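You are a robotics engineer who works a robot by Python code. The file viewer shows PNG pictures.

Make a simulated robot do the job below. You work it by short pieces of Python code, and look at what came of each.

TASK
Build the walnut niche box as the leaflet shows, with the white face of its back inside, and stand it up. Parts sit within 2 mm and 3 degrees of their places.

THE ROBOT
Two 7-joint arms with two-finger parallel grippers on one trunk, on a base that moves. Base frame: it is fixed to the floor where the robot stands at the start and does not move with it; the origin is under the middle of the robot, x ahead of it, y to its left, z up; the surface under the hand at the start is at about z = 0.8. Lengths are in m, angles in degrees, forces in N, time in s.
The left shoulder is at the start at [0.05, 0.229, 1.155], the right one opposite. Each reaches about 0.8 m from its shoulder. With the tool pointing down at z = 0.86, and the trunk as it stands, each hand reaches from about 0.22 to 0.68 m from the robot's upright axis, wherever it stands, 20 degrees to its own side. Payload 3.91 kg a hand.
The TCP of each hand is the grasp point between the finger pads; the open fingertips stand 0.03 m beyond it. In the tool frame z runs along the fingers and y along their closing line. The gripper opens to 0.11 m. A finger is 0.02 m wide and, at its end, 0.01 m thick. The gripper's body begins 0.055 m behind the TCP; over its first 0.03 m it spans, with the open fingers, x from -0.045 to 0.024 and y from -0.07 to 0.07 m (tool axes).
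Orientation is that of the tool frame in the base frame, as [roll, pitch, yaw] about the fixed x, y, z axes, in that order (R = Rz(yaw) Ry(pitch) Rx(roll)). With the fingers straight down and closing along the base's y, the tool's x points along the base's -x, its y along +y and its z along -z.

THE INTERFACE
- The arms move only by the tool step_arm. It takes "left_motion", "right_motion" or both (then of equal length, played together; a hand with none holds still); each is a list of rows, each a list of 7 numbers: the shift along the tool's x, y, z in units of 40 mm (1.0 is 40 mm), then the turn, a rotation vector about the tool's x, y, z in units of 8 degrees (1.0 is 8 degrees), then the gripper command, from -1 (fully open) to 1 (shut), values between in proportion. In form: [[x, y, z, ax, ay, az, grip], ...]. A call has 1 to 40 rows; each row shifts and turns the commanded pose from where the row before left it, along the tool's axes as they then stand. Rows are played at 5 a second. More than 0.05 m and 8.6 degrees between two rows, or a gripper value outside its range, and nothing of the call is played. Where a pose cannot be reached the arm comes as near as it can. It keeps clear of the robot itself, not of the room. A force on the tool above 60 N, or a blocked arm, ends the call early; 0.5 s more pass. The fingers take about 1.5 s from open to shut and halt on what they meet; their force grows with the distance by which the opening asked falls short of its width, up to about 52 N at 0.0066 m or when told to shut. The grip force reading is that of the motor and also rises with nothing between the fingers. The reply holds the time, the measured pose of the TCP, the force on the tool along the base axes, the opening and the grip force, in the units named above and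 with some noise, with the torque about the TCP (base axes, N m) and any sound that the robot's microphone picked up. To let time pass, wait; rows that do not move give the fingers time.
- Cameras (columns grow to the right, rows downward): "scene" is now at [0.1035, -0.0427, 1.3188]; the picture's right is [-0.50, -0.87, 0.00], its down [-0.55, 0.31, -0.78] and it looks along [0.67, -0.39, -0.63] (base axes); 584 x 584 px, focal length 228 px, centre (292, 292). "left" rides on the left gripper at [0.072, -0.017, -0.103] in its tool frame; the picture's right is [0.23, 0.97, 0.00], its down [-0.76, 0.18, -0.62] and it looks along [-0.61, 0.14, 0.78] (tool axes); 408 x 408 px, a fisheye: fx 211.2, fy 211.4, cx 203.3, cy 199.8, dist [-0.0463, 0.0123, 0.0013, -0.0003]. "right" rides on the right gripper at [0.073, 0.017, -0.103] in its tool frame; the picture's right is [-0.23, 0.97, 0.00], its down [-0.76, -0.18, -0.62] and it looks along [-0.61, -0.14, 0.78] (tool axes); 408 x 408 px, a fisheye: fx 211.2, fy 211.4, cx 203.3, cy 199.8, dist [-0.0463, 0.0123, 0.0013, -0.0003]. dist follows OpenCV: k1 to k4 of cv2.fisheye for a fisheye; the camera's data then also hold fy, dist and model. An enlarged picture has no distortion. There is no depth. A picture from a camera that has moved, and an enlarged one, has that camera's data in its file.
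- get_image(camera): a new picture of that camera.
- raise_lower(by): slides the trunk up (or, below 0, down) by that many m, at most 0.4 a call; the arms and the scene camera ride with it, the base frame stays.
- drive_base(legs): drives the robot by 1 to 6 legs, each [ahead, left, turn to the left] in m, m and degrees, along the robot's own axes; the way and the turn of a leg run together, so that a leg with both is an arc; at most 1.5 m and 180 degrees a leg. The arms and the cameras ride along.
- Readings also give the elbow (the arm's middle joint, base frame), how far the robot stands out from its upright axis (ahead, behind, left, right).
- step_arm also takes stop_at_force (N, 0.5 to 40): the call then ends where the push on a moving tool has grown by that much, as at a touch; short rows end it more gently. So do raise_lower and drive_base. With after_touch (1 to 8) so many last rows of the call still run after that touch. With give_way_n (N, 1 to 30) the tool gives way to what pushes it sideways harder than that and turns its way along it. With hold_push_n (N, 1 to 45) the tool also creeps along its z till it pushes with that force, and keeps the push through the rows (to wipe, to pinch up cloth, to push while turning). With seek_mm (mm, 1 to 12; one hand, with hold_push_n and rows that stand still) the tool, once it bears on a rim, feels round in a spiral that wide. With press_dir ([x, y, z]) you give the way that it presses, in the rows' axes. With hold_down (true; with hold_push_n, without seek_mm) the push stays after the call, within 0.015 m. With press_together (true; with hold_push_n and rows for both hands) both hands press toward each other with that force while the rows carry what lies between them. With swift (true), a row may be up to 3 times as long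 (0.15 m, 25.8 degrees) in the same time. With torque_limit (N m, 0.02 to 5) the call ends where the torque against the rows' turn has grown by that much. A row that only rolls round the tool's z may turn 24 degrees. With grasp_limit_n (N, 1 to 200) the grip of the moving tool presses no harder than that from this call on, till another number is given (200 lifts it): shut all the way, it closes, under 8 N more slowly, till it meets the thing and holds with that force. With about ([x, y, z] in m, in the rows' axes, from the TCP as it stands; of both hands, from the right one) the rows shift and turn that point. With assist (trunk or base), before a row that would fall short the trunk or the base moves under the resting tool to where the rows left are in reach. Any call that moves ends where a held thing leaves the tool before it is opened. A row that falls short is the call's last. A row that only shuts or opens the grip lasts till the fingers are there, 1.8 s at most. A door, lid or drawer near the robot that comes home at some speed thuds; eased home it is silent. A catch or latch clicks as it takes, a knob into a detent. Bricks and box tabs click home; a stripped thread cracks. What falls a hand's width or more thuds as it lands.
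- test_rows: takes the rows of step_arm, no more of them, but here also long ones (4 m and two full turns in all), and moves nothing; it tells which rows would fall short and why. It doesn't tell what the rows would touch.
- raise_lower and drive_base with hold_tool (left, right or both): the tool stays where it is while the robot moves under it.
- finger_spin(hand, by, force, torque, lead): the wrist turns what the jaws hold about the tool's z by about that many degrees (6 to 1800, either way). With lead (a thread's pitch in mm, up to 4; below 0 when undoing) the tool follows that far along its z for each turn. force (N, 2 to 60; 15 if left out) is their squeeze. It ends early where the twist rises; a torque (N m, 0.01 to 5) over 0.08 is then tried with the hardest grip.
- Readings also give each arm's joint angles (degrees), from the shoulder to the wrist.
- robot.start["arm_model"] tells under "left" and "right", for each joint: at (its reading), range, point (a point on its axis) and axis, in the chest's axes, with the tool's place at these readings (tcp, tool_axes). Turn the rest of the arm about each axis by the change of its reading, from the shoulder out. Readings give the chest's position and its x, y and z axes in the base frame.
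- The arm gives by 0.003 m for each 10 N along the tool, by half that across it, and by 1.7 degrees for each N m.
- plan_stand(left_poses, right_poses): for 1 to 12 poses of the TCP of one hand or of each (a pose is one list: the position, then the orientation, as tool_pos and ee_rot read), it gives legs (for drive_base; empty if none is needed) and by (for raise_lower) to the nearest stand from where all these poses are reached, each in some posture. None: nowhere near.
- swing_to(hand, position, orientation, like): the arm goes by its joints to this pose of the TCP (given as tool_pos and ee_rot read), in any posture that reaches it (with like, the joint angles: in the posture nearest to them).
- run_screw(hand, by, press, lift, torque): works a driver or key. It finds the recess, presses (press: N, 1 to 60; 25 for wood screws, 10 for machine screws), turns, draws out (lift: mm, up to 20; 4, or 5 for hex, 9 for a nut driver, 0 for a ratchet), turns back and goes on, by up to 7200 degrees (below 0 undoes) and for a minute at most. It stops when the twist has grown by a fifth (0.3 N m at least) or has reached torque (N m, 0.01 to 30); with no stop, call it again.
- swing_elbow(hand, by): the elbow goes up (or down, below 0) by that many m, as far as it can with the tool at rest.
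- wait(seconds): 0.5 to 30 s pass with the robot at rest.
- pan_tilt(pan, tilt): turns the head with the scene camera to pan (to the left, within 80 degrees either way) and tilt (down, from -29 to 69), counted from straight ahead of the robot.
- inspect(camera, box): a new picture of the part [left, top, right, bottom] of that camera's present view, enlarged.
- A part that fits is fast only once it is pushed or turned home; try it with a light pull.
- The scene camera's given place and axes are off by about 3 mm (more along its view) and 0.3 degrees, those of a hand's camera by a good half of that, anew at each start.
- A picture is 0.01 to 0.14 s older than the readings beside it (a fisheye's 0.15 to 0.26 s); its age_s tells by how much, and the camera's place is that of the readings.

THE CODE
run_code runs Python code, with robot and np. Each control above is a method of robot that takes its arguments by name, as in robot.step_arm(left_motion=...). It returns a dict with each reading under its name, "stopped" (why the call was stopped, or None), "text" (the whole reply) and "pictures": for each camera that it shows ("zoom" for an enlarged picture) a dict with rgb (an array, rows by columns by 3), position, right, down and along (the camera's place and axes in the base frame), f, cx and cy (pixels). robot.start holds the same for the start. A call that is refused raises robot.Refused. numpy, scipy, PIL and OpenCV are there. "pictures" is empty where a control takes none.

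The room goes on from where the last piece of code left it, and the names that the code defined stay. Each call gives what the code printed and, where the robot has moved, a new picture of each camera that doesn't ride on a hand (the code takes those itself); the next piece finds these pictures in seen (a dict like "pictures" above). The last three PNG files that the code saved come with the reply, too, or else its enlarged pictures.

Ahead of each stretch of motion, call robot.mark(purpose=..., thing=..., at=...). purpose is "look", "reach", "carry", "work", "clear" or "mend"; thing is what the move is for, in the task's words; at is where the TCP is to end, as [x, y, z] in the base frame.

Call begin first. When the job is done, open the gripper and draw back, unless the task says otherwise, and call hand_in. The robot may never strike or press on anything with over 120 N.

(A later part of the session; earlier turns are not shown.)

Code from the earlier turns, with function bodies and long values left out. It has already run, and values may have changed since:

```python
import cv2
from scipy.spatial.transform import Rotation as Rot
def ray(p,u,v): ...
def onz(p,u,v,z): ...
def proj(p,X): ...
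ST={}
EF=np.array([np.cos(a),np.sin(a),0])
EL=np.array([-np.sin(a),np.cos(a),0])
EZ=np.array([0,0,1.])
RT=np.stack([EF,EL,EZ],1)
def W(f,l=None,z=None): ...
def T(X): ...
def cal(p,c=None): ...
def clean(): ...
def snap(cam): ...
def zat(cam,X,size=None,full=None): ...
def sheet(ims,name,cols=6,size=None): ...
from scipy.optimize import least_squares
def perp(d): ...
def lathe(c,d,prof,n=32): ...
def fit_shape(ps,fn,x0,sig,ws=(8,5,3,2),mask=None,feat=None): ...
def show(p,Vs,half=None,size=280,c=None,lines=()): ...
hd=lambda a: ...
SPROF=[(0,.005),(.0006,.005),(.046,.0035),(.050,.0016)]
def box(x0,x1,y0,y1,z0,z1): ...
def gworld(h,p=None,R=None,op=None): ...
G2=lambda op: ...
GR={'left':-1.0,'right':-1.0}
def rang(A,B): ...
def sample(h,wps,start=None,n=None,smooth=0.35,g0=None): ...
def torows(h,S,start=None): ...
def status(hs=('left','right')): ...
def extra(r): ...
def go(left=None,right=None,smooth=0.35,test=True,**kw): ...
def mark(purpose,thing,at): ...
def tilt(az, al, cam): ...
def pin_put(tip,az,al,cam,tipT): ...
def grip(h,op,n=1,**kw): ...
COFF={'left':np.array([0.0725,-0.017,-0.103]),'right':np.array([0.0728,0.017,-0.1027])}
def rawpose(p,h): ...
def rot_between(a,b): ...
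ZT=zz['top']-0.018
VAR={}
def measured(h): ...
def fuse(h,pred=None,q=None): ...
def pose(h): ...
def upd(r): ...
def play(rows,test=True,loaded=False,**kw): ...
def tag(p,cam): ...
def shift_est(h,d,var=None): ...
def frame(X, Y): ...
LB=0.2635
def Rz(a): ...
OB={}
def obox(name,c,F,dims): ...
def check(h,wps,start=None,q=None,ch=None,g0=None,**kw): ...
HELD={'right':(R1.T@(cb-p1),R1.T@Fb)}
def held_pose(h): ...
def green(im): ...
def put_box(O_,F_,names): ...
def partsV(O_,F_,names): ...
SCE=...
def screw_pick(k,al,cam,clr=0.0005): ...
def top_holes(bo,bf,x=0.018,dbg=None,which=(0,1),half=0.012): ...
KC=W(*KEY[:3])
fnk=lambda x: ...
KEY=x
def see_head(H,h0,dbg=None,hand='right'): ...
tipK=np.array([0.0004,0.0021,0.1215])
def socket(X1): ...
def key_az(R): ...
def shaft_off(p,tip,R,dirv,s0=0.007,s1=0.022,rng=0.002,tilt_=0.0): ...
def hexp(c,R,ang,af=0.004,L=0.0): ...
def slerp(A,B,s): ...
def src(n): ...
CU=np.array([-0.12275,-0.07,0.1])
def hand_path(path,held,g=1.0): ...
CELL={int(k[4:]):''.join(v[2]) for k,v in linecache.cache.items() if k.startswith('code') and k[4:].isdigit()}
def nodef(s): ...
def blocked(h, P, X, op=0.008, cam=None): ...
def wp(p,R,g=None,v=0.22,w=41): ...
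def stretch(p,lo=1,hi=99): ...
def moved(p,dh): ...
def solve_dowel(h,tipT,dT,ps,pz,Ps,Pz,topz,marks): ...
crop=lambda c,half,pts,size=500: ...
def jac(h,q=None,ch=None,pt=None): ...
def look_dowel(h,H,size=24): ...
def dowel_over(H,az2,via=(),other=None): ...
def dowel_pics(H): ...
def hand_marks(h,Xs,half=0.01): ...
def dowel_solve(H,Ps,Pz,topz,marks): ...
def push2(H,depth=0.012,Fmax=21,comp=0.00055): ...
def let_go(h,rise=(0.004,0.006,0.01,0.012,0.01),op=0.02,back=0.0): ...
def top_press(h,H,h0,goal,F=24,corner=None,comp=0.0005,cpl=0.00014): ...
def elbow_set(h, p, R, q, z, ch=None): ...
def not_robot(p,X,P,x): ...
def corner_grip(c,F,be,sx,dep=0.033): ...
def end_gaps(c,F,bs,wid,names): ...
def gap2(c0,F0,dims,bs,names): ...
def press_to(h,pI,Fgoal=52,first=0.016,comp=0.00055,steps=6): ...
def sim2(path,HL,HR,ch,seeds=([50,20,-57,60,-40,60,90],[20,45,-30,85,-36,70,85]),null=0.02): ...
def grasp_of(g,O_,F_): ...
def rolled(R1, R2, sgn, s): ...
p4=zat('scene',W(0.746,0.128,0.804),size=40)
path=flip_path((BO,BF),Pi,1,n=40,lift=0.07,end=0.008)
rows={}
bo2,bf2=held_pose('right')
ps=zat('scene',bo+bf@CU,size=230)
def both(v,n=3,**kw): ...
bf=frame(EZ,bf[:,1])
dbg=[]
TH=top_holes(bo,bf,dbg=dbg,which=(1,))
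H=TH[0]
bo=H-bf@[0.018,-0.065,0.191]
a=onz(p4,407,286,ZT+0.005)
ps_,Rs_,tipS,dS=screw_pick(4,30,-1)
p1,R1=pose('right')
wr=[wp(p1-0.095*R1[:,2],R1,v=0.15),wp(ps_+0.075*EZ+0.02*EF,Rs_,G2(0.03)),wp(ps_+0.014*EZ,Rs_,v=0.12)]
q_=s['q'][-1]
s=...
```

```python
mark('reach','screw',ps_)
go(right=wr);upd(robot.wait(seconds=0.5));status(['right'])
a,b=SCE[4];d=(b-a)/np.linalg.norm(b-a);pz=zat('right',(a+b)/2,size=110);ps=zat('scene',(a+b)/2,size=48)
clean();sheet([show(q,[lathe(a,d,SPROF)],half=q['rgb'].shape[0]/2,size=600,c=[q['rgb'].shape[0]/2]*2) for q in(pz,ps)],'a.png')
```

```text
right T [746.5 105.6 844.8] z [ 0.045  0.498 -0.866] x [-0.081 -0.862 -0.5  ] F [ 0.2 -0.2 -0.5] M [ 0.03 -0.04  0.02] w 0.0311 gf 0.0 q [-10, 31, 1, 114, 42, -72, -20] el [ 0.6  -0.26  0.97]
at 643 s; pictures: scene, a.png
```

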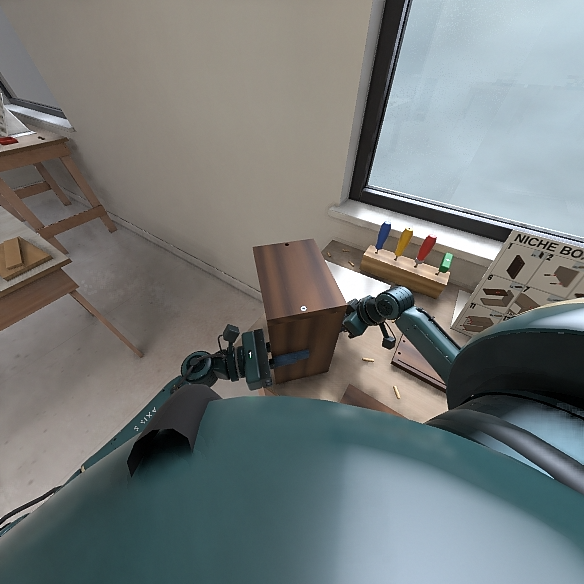

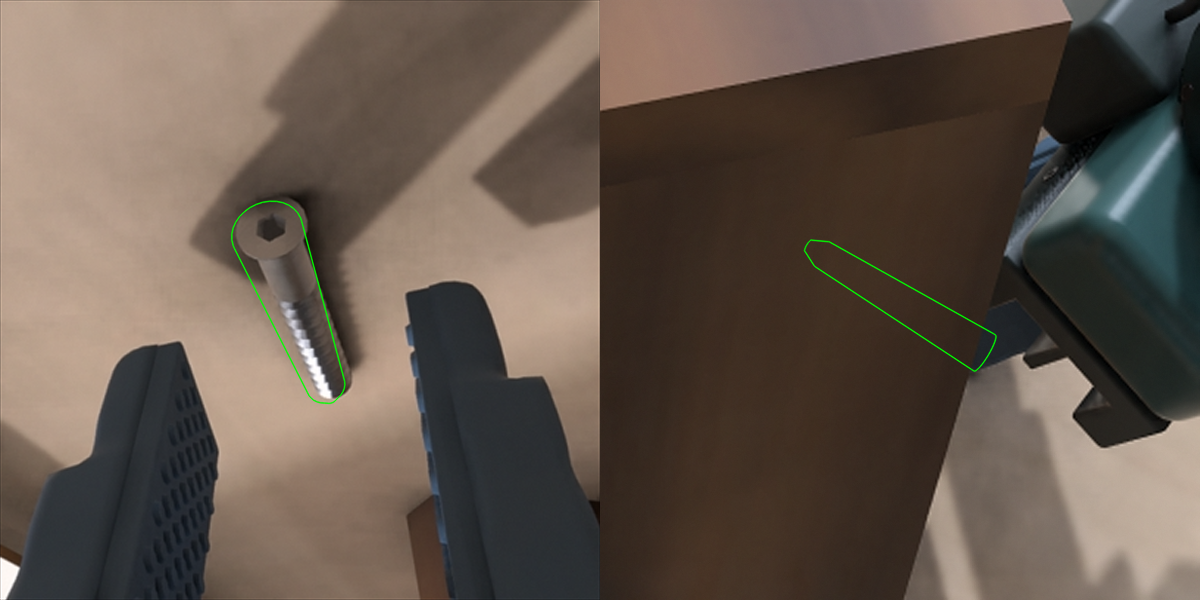

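```python
k2=408/600;X=onz(pz,271*k2,229*k2,a[2]);o,dr=ray(pz,271*k2,229*k2);off=(a-o)-dr*((a-o)@dr);print(np.round(T(off)*1000,2));shift_est('right',off,0.0005**2)
go(right=[wp(ps_,Rs_,v=0.04)],smooth=0.2);print(np.round(T(ST['right_force']),1));grip('right',None,grasp_limit_n=200);status(['right'])
assert 0.004<ST['right_grip_width']<0.0095
p1,R1=pose('right');tipS=R1.T@(a+0.05*d-p1);tipS[1]=0;dS=R1.T@d
R2=tilt(135,60,1);R2=rot_between(R2@dS,-EZ)@R2;p2=H+0.009*EZ-R2@tipS
w=[wp(p1+0.06*EZ,R1,v=0.12),wp(W(0.80,0.10,1.02),rolled(R1,R2,1,0.35)),wp(p2+W(0.06,-0.07,0.025),rolled(R1,R2,1,0.8)),wp(p2+0.02*EZ,R2),wp(p2,R2,v=0.06)]
mark('carry','screw',p2-0.029*EZ)
go(right=w);upd(robot.wait(seconds=0.5));status(['right'])
H=top_holes(bo,bf,which=(1,))[0]
p1,R1=pose('right');tip=p1+R1@tipS;d=R1@dS
ps=zat('scene',tip+0.01*EZ,size=48);pz=zat('right',tip+0.01*EZ,size=80)
cs=proj(ps,tip)[0];cz=proj(pz,tip)[0]
clean();sheet([show(stretch(q),Vs,half=hf,size=500,c=c_) for Vs in([],[lathe(tip-0.05*d,d,SPROF),lathe(H,EZ,[(0,.0055)])]) for q,hf,c_ in((ps,120,cs),(pz,100,cz))],'a.png',cols=2)
```

```text
[0.65 0.06 0.26]
[ 0.4  0.6 -0.3]
right T [746.7 105.3 831.3] z [ 0.045  0.499 -0.865] x [-0.081 -0.861 -0.501] F [-0.6  0.2 -0.2] M [ 0.   -0.01 -0.01] w 0.0053 gf 52.1 q [-10, 31, 0, 112, 41, -70, -21] el [ 0.6  -0.25  0.97]
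right T [ 717.9  243.6 1140.5] z [-0.606  0.598 -0.524] x [-0.372  0.369  0.852] F [-0.3 -0.5 -0.1] M [ 0.03 -0.02 -0.01] w 0.0052 gf 51.8 q [43, 38, -15, 96, 98, -90, 136] el [ 0.75 -0.1   1.07]
[ 698.9  262.3 1081.5] [-0.3 -0.2  0. ] 5.41 0.04
at 651 s; pictures: scene, a.png
```

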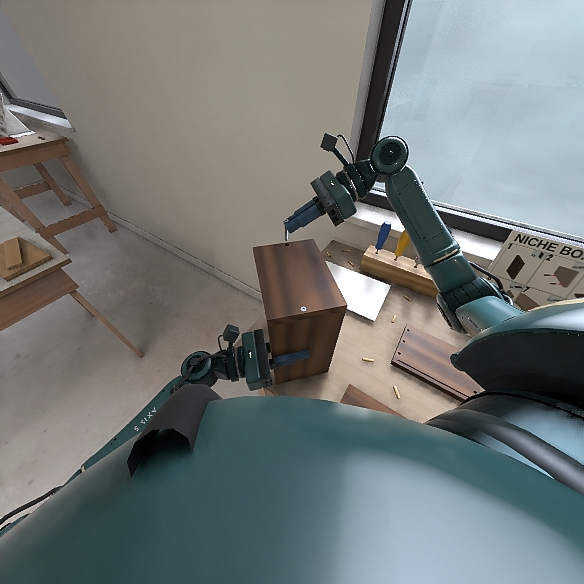

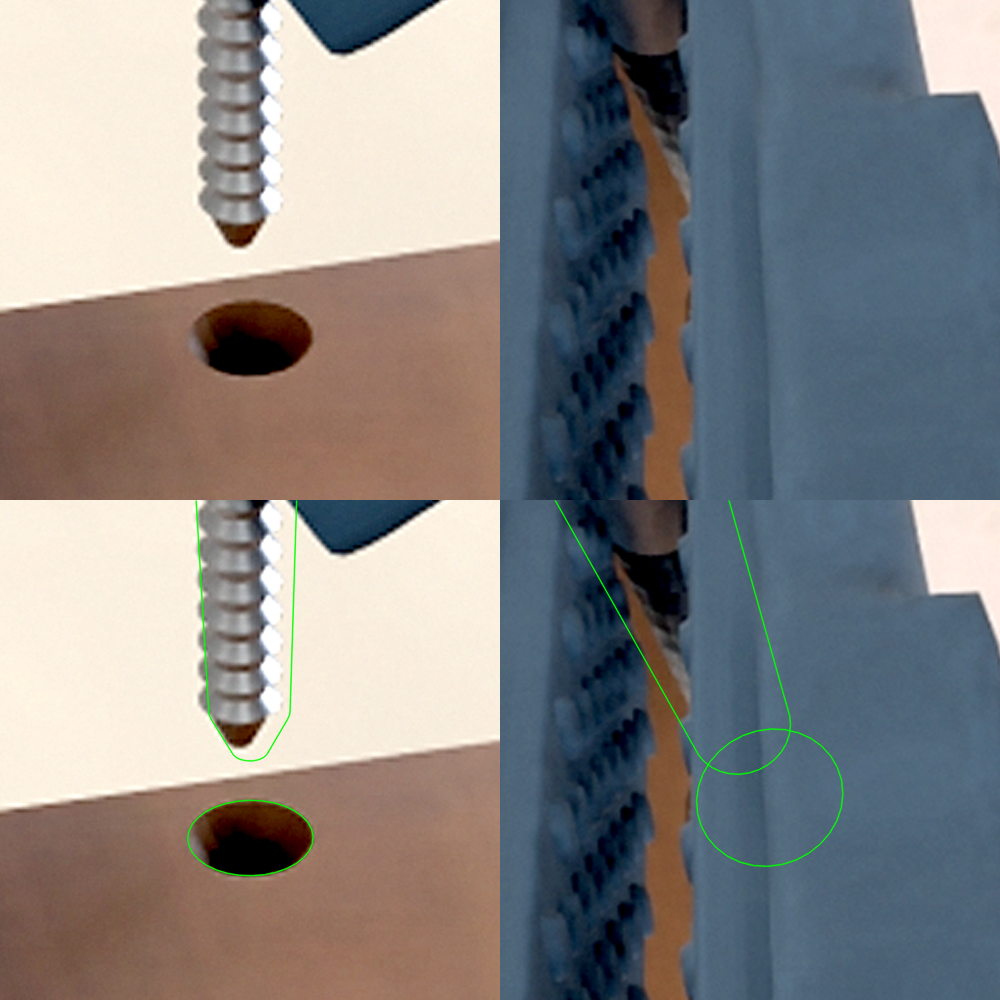

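```python
rt=ps['right']*[1,1,0];rt/=np.linalg.norm(rt);rel=tip-H-0.00097*rt+0.0012*hd(40)+0.0005*EZ;print(np.round(T(rel)*1000,1));p2=p1-rel
mark('work','screw',p2-0.020*EZ)
go(right=[wp(p2+0.003*EZ,R1,v=0.03),wp(p2-0.012*EZ,R1,v=0.025)],smooth=0.1,stop_at_force=6);print(np.round(T(ST['right_force']),1))
if not ST['stopped']: go(right=[wp(p2-0.0245*EZ,R1,v=0.015)],smooth=0,stop_at_force=8,loaded=True)
status(['right']);print(np.round(T(measured('right')[0]-p2)*1000,1))
ps=zat('scene',H+0.015*EZ,size=48);clean();sheet([show(ps,[lathe(H+0.0295*EZ,-EZ,SPROF)],half=200,size=500,c=(292,292))],'a.png')
```

```text
[0.5 1.5 9.7]
[-0.7  0.1 -0.1]
right T [ 717.4  242.1 1106.4] z [-0.606  0.598 -0.524] x [-0.372  0.369  0.852] F [-0.1 -0.4  6.7] M [0.13 0.14 0.01] w 0.0052 gf 52.1 q [38, 38, -14, 97, 98, -87, 132] el [ 0.74 -0.11  1.05]
[ -0.8  -0.  -21.7]
at 653 s; pictures: scene, a.png
```

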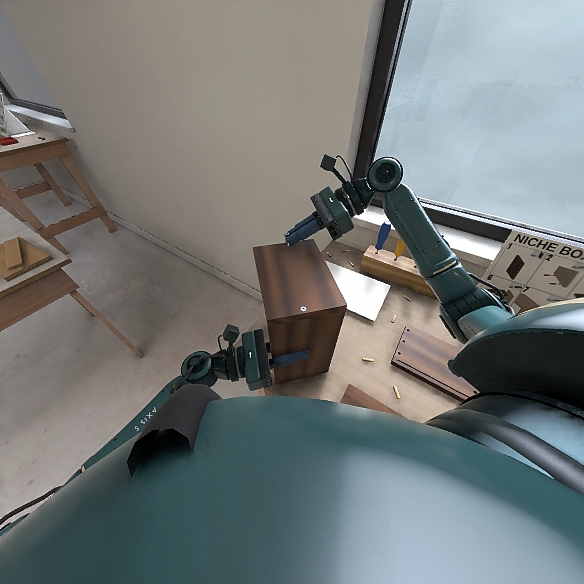

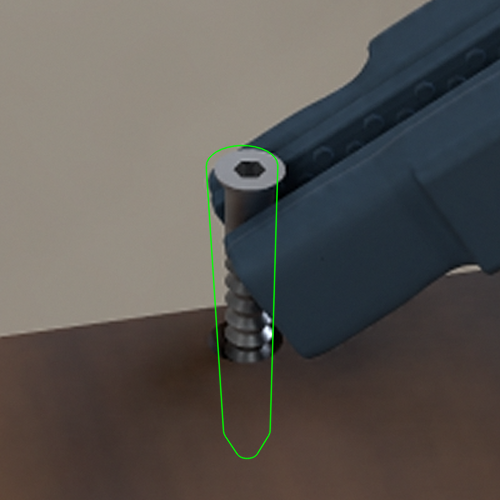

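```python
print(nodef(CELL[90]))
p3,R3=pose('right');mark('clear','screw',p3-0.06*R3[:,2])
grip('right',0.025);fuse('right');p3,R3=pose('right')
obox('screw',H+0.015*EZ,RT,[.01,.01,.03])
ps=zat('scene',KC,size=48);x,e=fit_shape([ps],fnk,KEY,[.002,.002,.0003,4,.0001,.0001,.0001],ws=(10,6,3),feat=green);print(np.round(KEY,4),np.round(x,4),e)
clean();sheet([show(ps,[fnk(x)],half=200,size=500,c=(292,292))],'a.png')
KEY2=x;KC=W(*x[:3]);Rk=Rz(x[3])@np.stack([EL,np.cross(-EZ,EL),-EZ],1);pg=KC+0.0035*EZ
wr=[wp(p3-0.06*R3[:,2]+0.01*EZ,R3,v=0.12),wp(W(0.90,0.04,1.08),slerp(R3,Rk,0.55),G2(0.06)),wp(KC+W(-0.04,-0.005,0.105),Rk,G2(0.10)),wp(KC+0.06*EZ,Rk,v=0.1)]
s=check('right',wr+[wp(pg,Rk)],lim=0.04);print(np.round(s['q'][::4]).astype(int).tolist());print(robot.test_rows(right_motion=torows('right',sample('right',wr+[wp(pg,Rk)])))['text'])
```

```text
for q in(pk,pr_,z0): cal(q)
[ 1.0755 -0.0719  0.9245  0.5121  0.0747  0.021   0.0247] [ 1.0767 -0.0719  0.9245 -0.1453  0.072   0.0216  0.0247] 0.8422426662713822
right n 19 err 0.0 margin 15 elbow z min 1.06 q end [58, 56, -37, 27, 60, -85, 109]
right clear: finger-screw 4@0, finger-xA 8@0, finger-key 9@17, finger-sill 16@18, finger-drivers 23@12, body-drivers 24@18, camera-drivers 25@18, finger-xtop 26@0, finger-rack 31@18
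[[38, 40, -14, 97, 99, -87, 132], [39, 54, -12, 95, 106, -92, 132], [32, 73, -14, 88, 100, -95, 132], [46, 72, -28, 65, 74, -100, 126], [59, 59, -37, 35, 60, -91, 112]]
every row is in reach
at 654 s; pictures: scene, a.png
```

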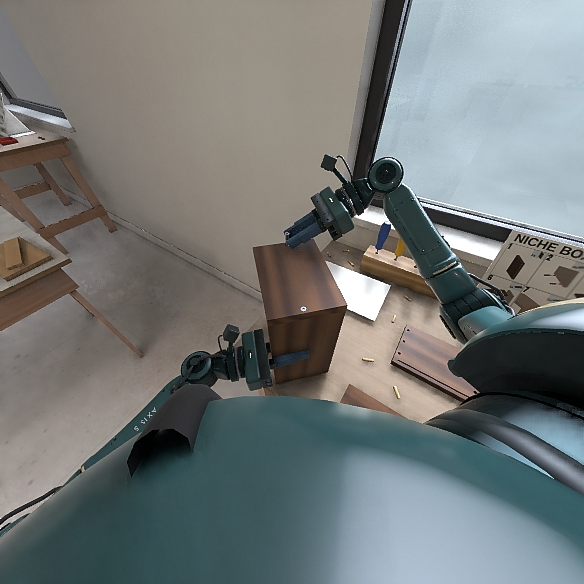

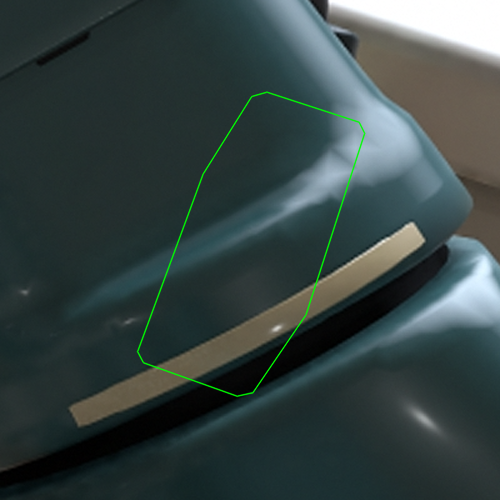

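```python
KC=W(*KEY[:3]);Rk=Rz(KEY[3])@np.stack([EL,np.cross(-EZ,EL),-EZ],1);pg=KC+0.0035*EZ
wr=[wp(p3-0.06*R3[:,2]+0.01*EZ,R3,v=0.12),wp(W(0.90,0.03,1.08),slerp(R3,Rk,0.55),G2(0.06)),wp(KC+W(-0.045,-0.012,0.11),Rk,G2(0.10)),wp(KC+0.06*EZ,Rk,v=0.1)]
mark('reach','hex key',pg)
go(right=wr);upd(robot.wait(seconds=0.5));status(['right'])
pz=zat('right',KC,size=150);ps=zat('scene',KC,size=48)
x2,e=fit_shape([pz],lambda y:fnk(np.r_[y[0],y[1],KEY[2],y[2],KEY[4:]]),[KEY[0],KEY[1],KEY[3]],[.003,.003,3],ws=(10,6,4,2),feat=green);print(np.round(x2,4),e)
clean();sheet([show(q,[fnk(np.r_[x2[0],x2[1],KEY[2],x2[2],KEY[4:]])],half=q['rgb'].shape[0]/2,size=500,c=[q['rgb'].shape[0]/2]*2) for q in(ps,pz)],'a.png')
```

```text
right T [1076.5  -71.7  985.5] z [ 0.    -0.016 -1.   ] x [-0.018  1.    -0.016] F [ 0.1 -0.3  0.8] M [ 0.01 -0.    0.03] w 0.0995 gf 0.0 q [60, 57, -29, 34, 51, -95, 110] el [ 0.79 -0.16  1.16]
[ 1.074  -0.0736 -0.2267] 0.7229579951537468
at 660 s; pictures: scene, a.png
```

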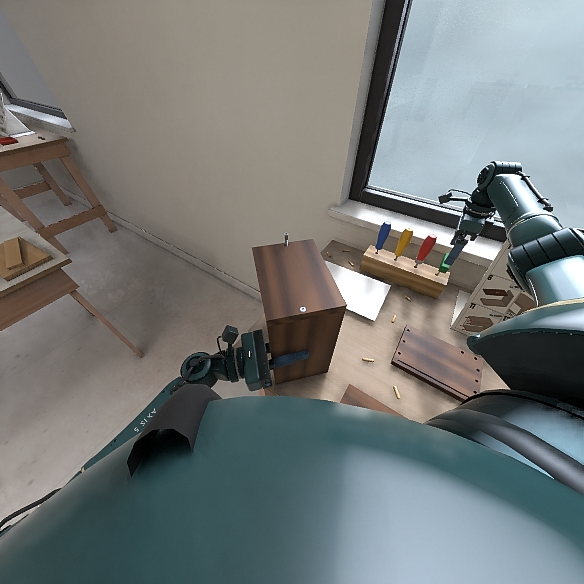

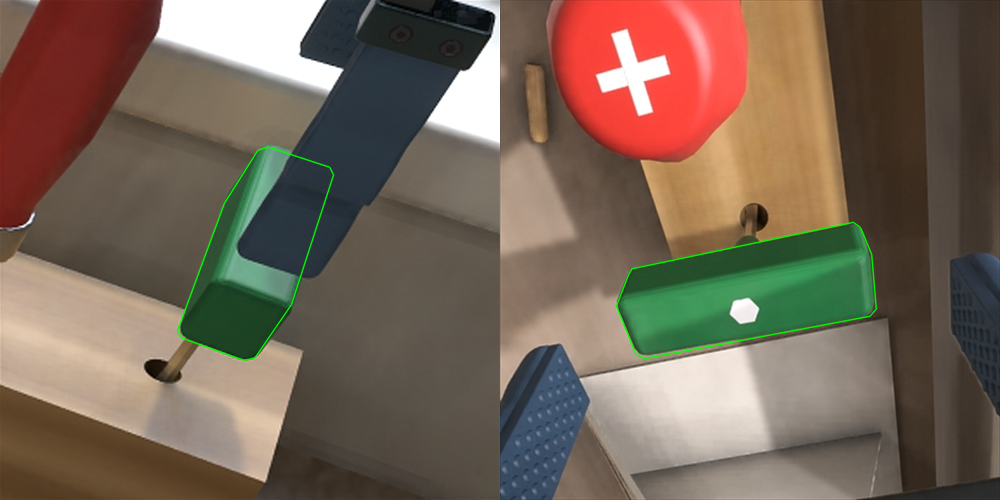

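```python
KG=W(x2[0],x2[1],KEY[2]);Rk=Rz(x2[2])@np.stack([EL,np.cross(-EZ,EL),-EZ],1);pg=KG+0.004*EZ
go(right=[wp(pg,Rk,v=0.08)]);print(np.round(T(ST['right_force']),1));grip('right',None,grasp_limit_n=200);status(['right'])
assert 0.07<ST['right_grip_width']<0.078
PKEY=pose('right');OB.pop('key',None);top=H+0.029*EZ
mark('carry','hex key',top+0.13*EZ)
go(right=[wp(pg+0.085*EZ,Rk,v=0.08)]);upd(robot.wait(seconds=0.5));status(['right'])
p1,R1=pose('right');tip=p1+R1@tipK;ps=zat('scene',tip+0.01*EZ,size=40);pz=zat('right',tip,size=50)
cs=proj(ps,tip)[0];cz=proj(pz,tip)[0]
clean();sheet([show(stretch(q),Vs,half=hf,size=500,c=c_) for Vs in([],[hexp(tip,R1,0,L=0.03)]) for q,hf,c_ in((ps,100,cs),(pz,70,cz))],'a.png',cols=2);print(tipK)
```

```text
[ 0.2 -0.9 -0.3]
right T [1074.3  -72.5  929.2] z [ 0.002 -0.004 -1.   ] x [ 0.009  1.    -0.004] F [-0.6 -0.4 -0.2] M [ 0.    0.02 -0.02] w 0.0757 gf 51.8 q [55, 55, -27, 30, 52, -88, 110] el [ 0.78 -0.15  1.14]
right T [1074.4  -74.4 1013.8] z [-0.     0.003 -1.   ] x [0.005 1.    0.003] F [ 0.1 -0.5 -0.1] M [0.01 0.   0.01] w 0.0757 gf 51.5 q [60, 59, -26, 38, 51, -99, 112] el [ 0.79 -0.17  1.17]
[0.0004 0.0017 0.1215]
at 669 s; pictures: scene, a.png
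```

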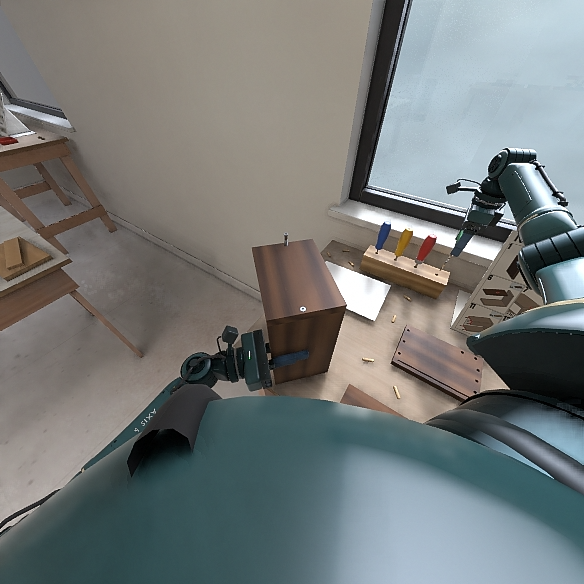

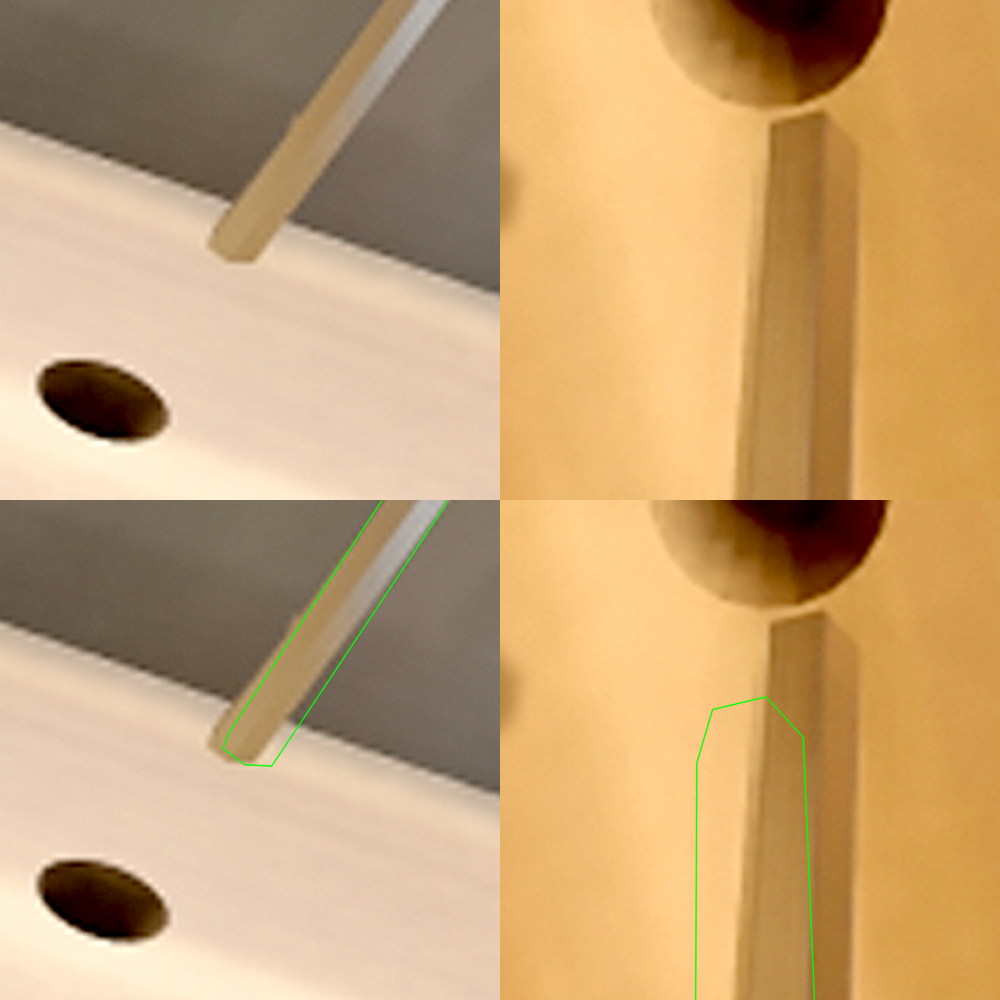

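```python
dS_=np.array([-16.5,-2.7])*200/500;dZ_=np.array([57,-87])*140/500
def res(x):
    t=tipK+x[:3]/1000;dh=x[3:]/1000;X=p1+R1@t
    return np.r_[(proj(ps,X+dh)[0]-cs-dS_)/0.7,(proj(pz,X)[0]-cz-dZ_)/0.7,x[3:]/0.8,(t[2]-0.1228)/0.0008]
s=least_squares(res,np.zeros(6));print(np.round(s.x,2),np.round(s.fun,1));tipK=tipK+s.x[:3]/1000;print(tipK)
dK=tipK-[0,0,0.0047];dK/=np.linalg.norm(dK);print('lean',np.degrees(np.arccos(dK[2])))
KEYV=[box(-.0105,.0105,-.0375,.0375,-.008,.017),box(-.001,.006,-.001,.006,.017,tipK[2])]
def key_path(p1,R1,top,azc,pts):
    Re=Rz(azc-key_az(R1))@rot_between(R1[:,2],-EZ)@R1;tot=(azc-key_az(R1))%360;pe=top+0.012*EZ-Re@tipK
    return [wp(W(*X),Rz(tot*s)@R1) for X,s in pts]+[wp(pe+0.02*EZ,Re),wp(pe,Re,v=0.06)]
for azc in(200,260):
  for pts in([((1.01,-0.06,1.08),0.1),((0.93,0.07,1.19),0.45),((0.80,0.20,1.26),0.8)],):
    w=key_path(p1,R1,top,azc,pts);s=check('right',w,held=KEYV,lim=0.04);print(np.round(s['q'][::3]).astype(int).tolist());print(robot.test_rows(right_motion=torows('right',sample('right',w)))['text'])
```

```text
[ 2.33  3.02  1.95 -0.88 -1.15 -0.2 ] [-0.2 -0.2  0.   0.2 -1.1 -1.4 -0.3  0.8]
[0.0027 0.0047 0.1235]
lean 2.6304433357127173
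right n 18 err 0.0 margin 1 elbow z min 1.17 q end [116, 32, -93, 79, 110, -104, 84]
right clear: held-screw 11@17, held-rack 30@0, held-drivers 38@1, finger-drivers 38@0
[[57, 61, -25, 44, 54, -101, 113], [53, 68, -24, 71, 66, -114, 116], [87, 66, -62, 75, 82, -114, 109], [112, 56, -91, 78, 99, -110, 101], [116, 42, -91, 76, 105, -110, 90], [116, 32, -91, 78, 110, -107, 83]]
every row is in reach
right n 25 err 0.6 margin 0 elbow z min 1.17 q end [117, 31, -95, 78, 111, -104, 23]
right clear: held-screw 11@24, held-rack 30@0, held-drivers 37@1, finger-drivers 38@0
[[57, 61, -25, 44, 54, -101, 112], [52, 69, -25, 70, 67, -112, 109], [81, 71, -60, 74, 81, -110, 97], [91, 64, -65, 75, 83, -115, 82], [112, 59, -92, 77, 98, -109, 69], [115, 50, -93, 77, 103, -110, 54], [117, 41, -93, 76, 107, -109, 39], [117, 32, -92, 76, 110, -107, 25], [117, 31, -95, 78, 111, -104, 23]]
every row is in reach
at 669 s; pictures: scene
```

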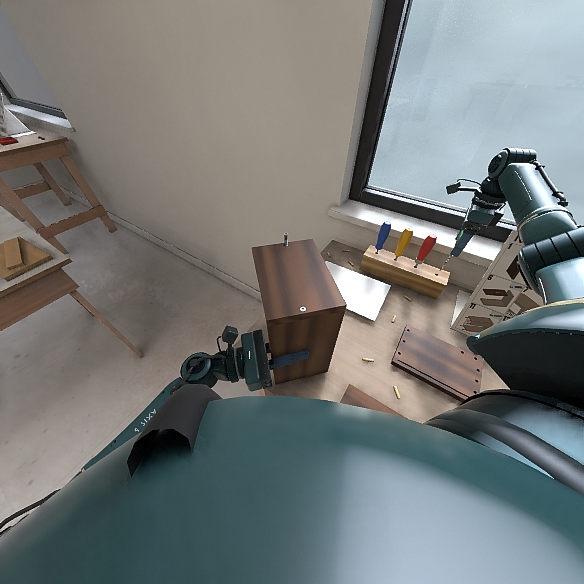

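```python
def set_key(t):
    global tipK,dK,Qk
    tipK=np.array(t,float);dK=tipK-[0,0,0.0047];dK/=np.linalg.norm(dK);Qk=rot_between(np.array([0,0,1.]),dK)
set_key(tipK)
def fast(w,rate=85):
    for x in w: x['w']=rate
    return w
def key_path(p1,R1,top,tot,pts):
    Re=Rz(tot)@rot_between(R1@dK,-EZ)@R1;pe=top+0.009*EZ-Re@tipK
    return fast([wp(W(*X),Rz(tot*s)@R1,v=0.15) for X,s in pts]+[wp(pe+0.022*EZ,Re,v=0.15),wp(pe,Re,v=0.06)])
w=key_path(p1,R1,top,340,[((1.02,-0.07,1.07),0.06),((0.97,0.0,1.14),0.27),((0.92,0.08,1.195),0.48),((0.80,0.20,1.26),0.78)])
s=check('right',w,held=KEYV,lim=0.04);print(np.round(s['q'][::3]).astype(int).tolist())
mark('carry','hex key',w[-1]['p'])
go(right=w,swift=True);upd(robot.wait(seconds=0.5));status()
dbg=[];X1,X2=see_head(H,0.029,dbg);c_,a,im=socket(X1);print('socket',np.round(T(c_-X1)*1000,2),a);dbg.append(cv2.resize(im,(400,400)))
clean();sheet(dbg,'a.png')
```

```text
right n 26 err 0.3 margin 0 elbow z min 1.17 q end [111, 32, -86, 78, 108, -108, -145]
right clear: held-screw 8@25, held-rack 27@0, held-xA 38@25, finger-drivers 39@1, held-drivers 39@0
[[58, 61, -26, 42, 53, -101, 111], [50, 70, -25, 66, 66, -109, 101], [62, 69, -34, 73, 71, -115, 64], [91, 68, -69, 76, 85, -112, 26], [99, 61, -73, 77, 88, -115, -13], [106, 52, -79, 78, 95, -115, -50], [110, 42, -82, 76, 100, -114, -90], [111, 34, -83, 76, 106, -112, -129], [111, 31, -85, 78, 107, -108, -145]]
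left T [554.5 146.4 938.5] z [ 0.74  -0.673 -0.   ] x [-0.007 -0.007  1.   ] F [-0.9  2.2  3.1] M [-0.55 -0.54  0.17] w 0.0177 gf 52.0 q [18, 18, -55, 95, -64, 43, -90] el [0.11 0.26 0.95]
right T [ 698.8  262.7 1243. ] z [-0.045 -0.006 -0.999] x [ 0.345  0.938 -0.021] F [ 0.  -0.3 -0.8] M [0.01 0.04 0.  ] w 0.0757 gf 51.2 q [114, 31, -91, 77, 111, -105, -146] el [ 0.75 -0.02  1.35]
head height 28.2 hand-head [-1.5 -3.   0. ] tip-head [2.6 1.5 9.7] scores 34 27
socket [-0.53  0.55 -0.  ] 2.3081069123596856
at 677 s; pictures: scene, a.png
```

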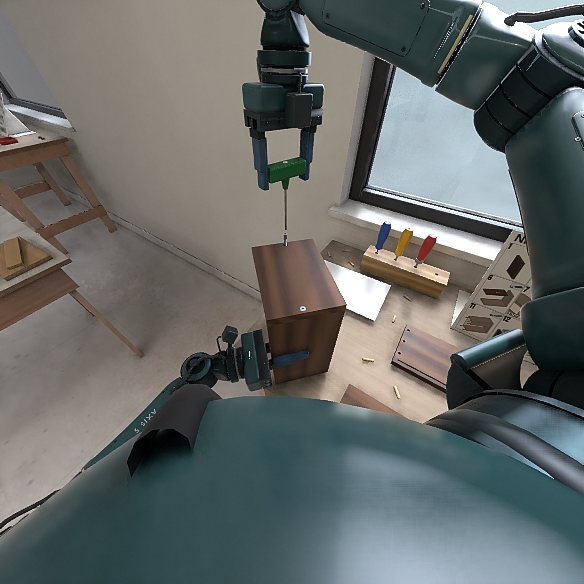

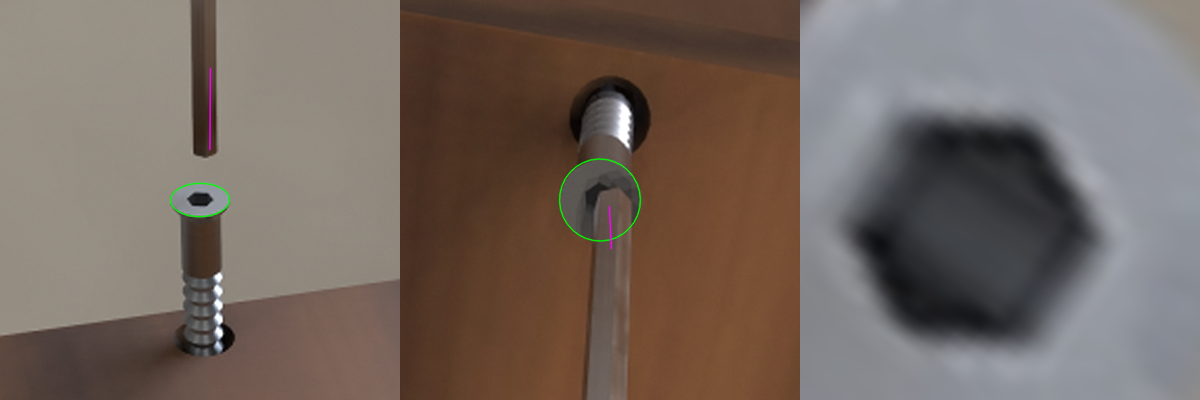

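```python
def roll(rows,**kw):
    # rows are given in the axes of the key's shaft and turn about its tip
    rows=[list(map(float,Qk@np.array(w[:3])))+list(map(float,Qk@np.array(w[3:6])))+[1.0] for w in rows]
    p,R=pose('right');tip=p+R@tipK
    if 'hold_push_n' in kw: kw['press_dir']=[float(v) for v in dK]
    r=upd(robot.step_arm(right_motion=rows,about=[float(v) for v in tipK],**kw));extra(r)
    if r['stopped'] or 'hold_push_n' in kw: fuse('right')
    else:
        for w in rows: tip=tip+R@np.array(w[:3])*0.04;R=R@Rot.from_rotvec(np.radians(np.array(w[3:6])*8)).as_matrix()
        fuse('right',tip-R@tipK,0.0003)
    return r
def disc(p,X,ws=(4,2.5,2)):
    x,e=fit_shape([p],lambda x:lathe(X+W(x[0],x[1],0),EZ,[(0,.005),(-.0001,.005)]),[0,0],[.001,.001],ws=ws);return X+W(x[0],x[1],0)
def key_rel(X1,X2,gapz,dbg=None):
    # tip minus socket: across the head's view from the head camera, the rest from the hand camera
    p1,R1=pose('right');Rs=R1@Qk;tip=p1+R1@tipK;ps=zat('scene',X1+0.006*EZ,size=48);pz=zat('right',tip,size=60)
    oy=shaft_off(pz,tip,Rs,Rs[:,1],0.012,0.03);X2=disc(pz,X2);X1=disc(ps,X1)
    rt=ps['right']*[1,1,0];rt/=np.linalg.norm(rt);th=X1+gapz*EZ;oh=shaft_off(ps,th,Rs,rt,0.002,0.015,rng=0.004)
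    o=pz['position'];u=(tip+oy*Rs[:,1]-o);u/=np.linalg.norm(u);a_,b_=perp(u);r0=tip+oy*Rs[:,1]-X2
    A=np.array([a_/0.15,b_/0.15,rt/0.15,EZ/0.6]);b=np.array([r0@a_/0.15,r0@b_/0.15,oh/0.15,gapz/0.6]);rel=np.linalg.lstsq(A,b,rcond=None)[0]
    print('shaft y off %.2f, head-view off %.2f, rel'%(oy*1000,oh*1000),np.round(T(rel)*1000,2),'res',np.round((A@rel-b)*1000,1))
    if dbg is not None: dbg+=[show(stretch(ps),[hexp(X1+rel,Rs,0,L=0.012),lathe(X1,EZ,[(0,.005)])],half=110,size=500,c=proj(ps,X1+0.006*EZ)[0]),show(stretch(pz),[hexp(tip,Rs,0,L=0.03),lathe(X2,EZ,[(0,.005)])],half=70,size=500,c=proj(pz,tip)[0])]
    return rel,X1,X2,oy
dbg=[];rel,X1,X2,oy=key_rel(X1,X2,0.009,dbg);clean();sheet(dbg,'a.png')
```

```text
shaft y off 0.50, head-view off 1.80, rel [3.33 0.5  8.32] res [ 2.4 -0.4 -2.4 -1.1]
at 677 s; pictures: a.png
```

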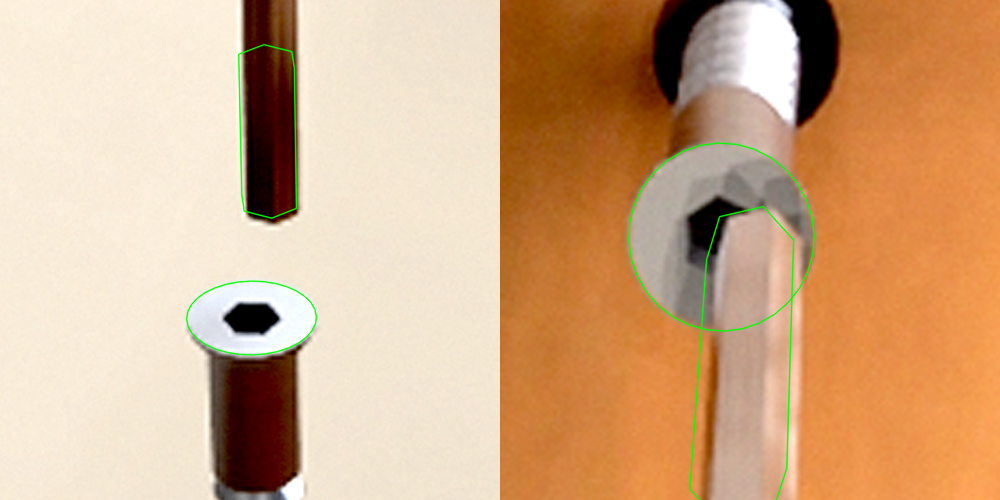

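```python
set_key(tipK+[0,0.0005,0]);print(ST['time_s']);upd(robot.wait(seconds=0.5));fuse('right');status()
X1,X2=see_head(H,0.0285);dbg=[];rel,X1,X2,oy=key_rel(X1,X2,0.008,dbg);clean();sheet(dbg,'a.png')
```

```text
675.9
left T [554.5 146.4 938.5] z [ 0.74  -0.673 -0.   ] x [-0.007 -0.007  1.   ] F [0.9 2.1 5.1] M [-0.09 -0.79 -0.15] w 0.0177 gf 51.9 q [18, 18, -55, 95, -64, 43, -90] el [0.11 0.26 0.95]
right T [ 698.7  262.8 1243.1] z [-0.046 -0.006 -0.999] x [ 0.347  0.938 -0.021] F [ 0.6  0.5 -0.6] M [-0.01 -0.    0.  ] w 0.0757 gf 51.3 q [114, 31, -91, 77, 111, -105, -146] el [ 0.75 -0.02  1.35]
head height 28.2 hand-head [-1.5 -3.   0. ] tip-head [3.2 1.1 9.8] scores 31 24
shaft y off 0.40, head-view off 2.30, rel [ 3.68 -0.14  7.76] res [ 0.8 -0.1 -0.8 -0.4]
at 679 s; pictures: scene, a.png
```

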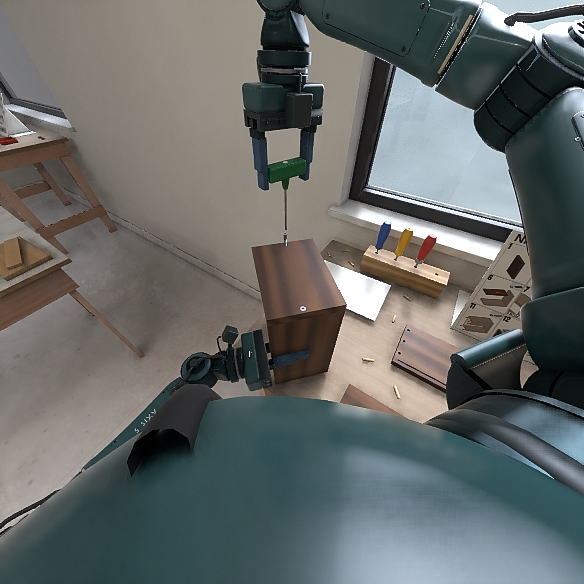

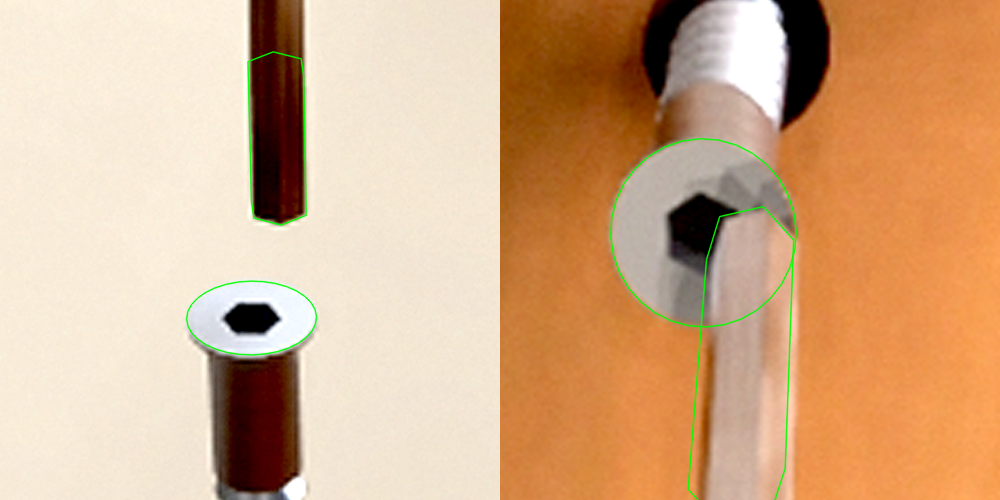

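```python
p1,R1=pose('right');Rs=R1@Qk;tip=p1+R1@tipK;out=[]
for i in range(2):
    r=robot.inspect(camera='right',box=[int(v) for v in np.r_[proj(snap('right'),tip)[0]-30,proj(snap('right'),tip)[0]+30]]);pz=tag(r['pictures']['zoom'],'right')
    print(r.get('time_s'),shaft_off(pz,tip,Rs,Rs[:,1],0.012,0.03)*1000)
    if i==0:
        ps=zat('scene',p1-0.01*EZ,size=90);ph=zat('right',p1+0.01*R1[:,2],size=240)
c_=p1+R1@[0,0,0.0047];V=c_+box(-.0105,.0105,-.0375,.0375,-.0124,.0124)@Rs.T
clean();sheet([show(ps,[V]+gworld('right')[:2],half=292,size=650,c=(292,292)),cv2.resize(ph['rgb'],(650,650))],'a.png')
```

```text
None 0.39999999999999586
None 0.39999999999999586
at 679 s; pictures: a.png
```

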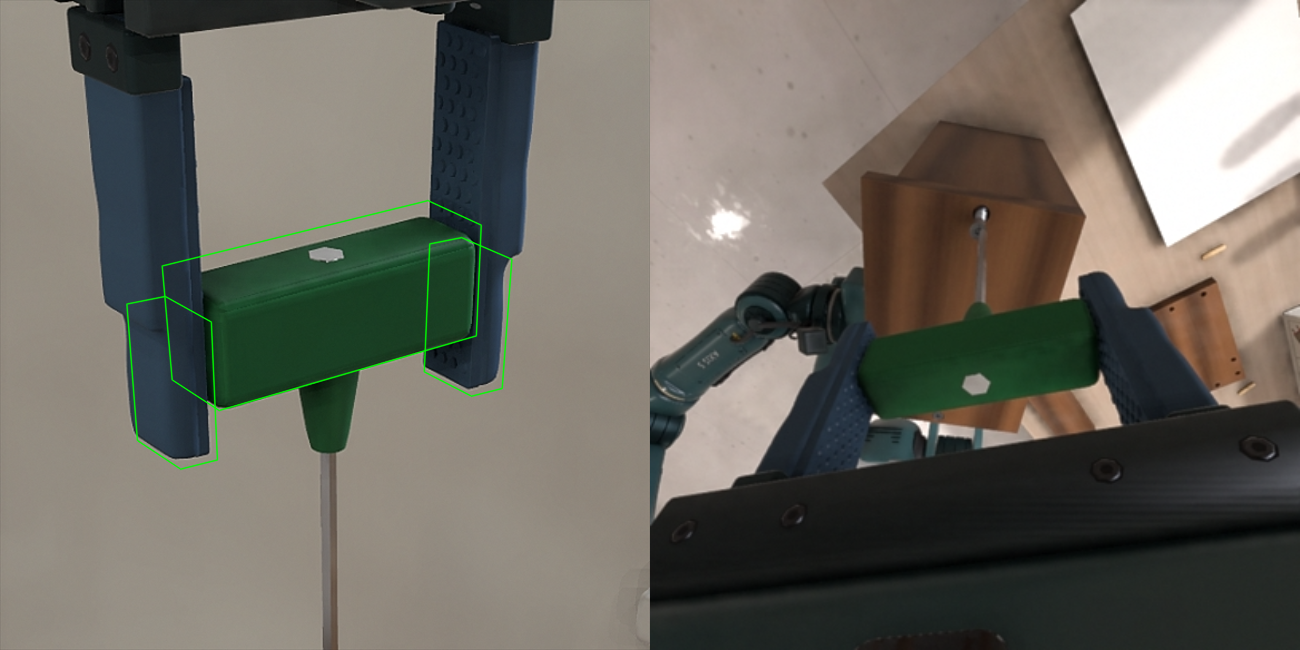

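```python
set_key(tipK+[0,oy,0])
def aim2(rel,a,over=0.003,lead=4):
    p1,R1=pose('right');tip=p1+R1@tipK;d=(key_az(R1@Qk)+30-a+30)%60-30-lead
    R2=Rz(-d)@rot_between(R1@dK,-EZ)@R1;t2=tip-rel+over*EZ
    go(right=[wp(t2-R2@tipK,R2,v=0.015,w=40)],smooth=0.1);upd(robot.wait(seconds=0.5));return d
mark('work','screw',pose('right')[0]-rel)
print(aim2(rel,a));X1,X2=see_head(H,0.0285);dbg=[];rel,X1,X2,oy=key_rel(X1,X2,0.003,dbg);status(['right']);clean();sheet(dbg,'a.png')
```

```text
-26.616599621500953
head height 28.2 hand-head [-2.5 -1.7  0. ] tip-head [ 1.5 -1.   5.2] scores 21 30
shaft y off -0.90, head-view off 1.80, rel [ 0.44 -1.86  2.93] res [ 0.1 -0.  -0.1 -0.1]
right T [ 695.5  262.8 1238.6] z [-0.04  -0.029 -0.999] x [-0.115  0.993 -0.024] F [-0.2 -0.2 -0.6] M [-0.   -0.01  0.  ] w 0.0757 gf 51.8 q [112, 31, -89, 78, 109, -107, -172] el [ 0.75 -0.01  1.34]
at 681 s; pictures: scene, a.png
```

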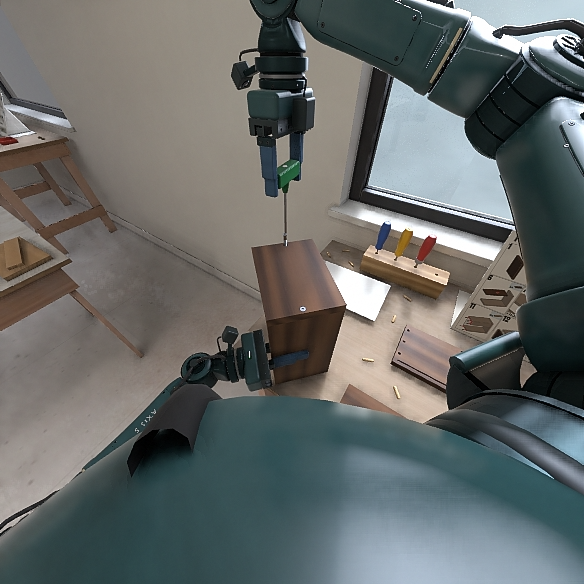

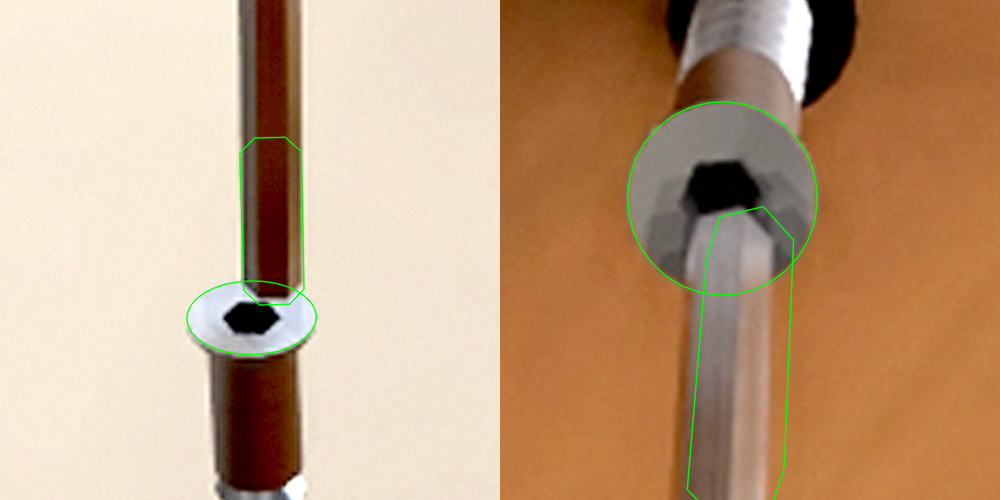

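```python
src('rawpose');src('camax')
def tag(p,cam):
    p=dict(p);p['cam']=cam
    for k in('position','right','down','along'): p[k]=np.array(p[k],float)
    if cam=='scene': p['Rf']=np.stack([p['right'],p['down'],p['along']],1)
    else:
        pe,Re=pose(cam);Rg=rawpose(robot.get_image(camera=cam)['pictures'][cam],cam)[1];p['mis']=rang(Re,Rg)
        for k in('right','down','along'): p[k]=Re@Rg.T@p[k]
        p['Rf']=Re;p['tcp']=pe;p['given']=p['position'].copy();p['position']=pe+Re@COFF[cam];p['sd']=np.sqrt(VAR[cam]+0.0004**2)
    p['raw']={k:p[k].copy() for k in('position','right','down','along')}
    return cal(p)
set_key([0.0027,0.0047,0.1235]);p1,R1=pose('right');tip=p1+R1@tipK;Rs=R1@Qk
pz=zat('right',tip,size=60);ps=zat('scene',X1+0.006*EZ,size=48);print(pz['mis'],shaft_off(pz,tip,Rs,Rs[:,1],0.012,0.03)*1000)
cz=proj(pz,tip)[0];cs=proj(ps,X1)[0]
clean();sheet([show(stretch(pz),[],half=50,size=500,c=cz),show(stretch(pz),[hexp(tip,Rs,0,L=0.03)],half=50,size=500,c=cz),show(stretch(ps),[],half=70,size=500,c=cs)],'a.png')
```

```text
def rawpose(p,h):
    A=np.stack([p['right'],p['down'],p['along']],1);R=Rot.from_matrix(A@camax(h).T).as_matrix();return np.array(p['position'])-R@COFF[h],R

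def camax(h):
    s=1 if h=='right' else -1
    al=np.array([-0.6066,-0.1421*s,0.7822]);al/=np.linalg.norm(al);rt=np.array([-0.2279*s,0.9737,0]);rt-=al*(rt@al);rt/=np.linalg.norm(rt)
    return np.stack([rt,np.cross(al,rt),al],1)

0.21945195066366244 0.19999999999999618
at 681 s; pictures: a.png
```

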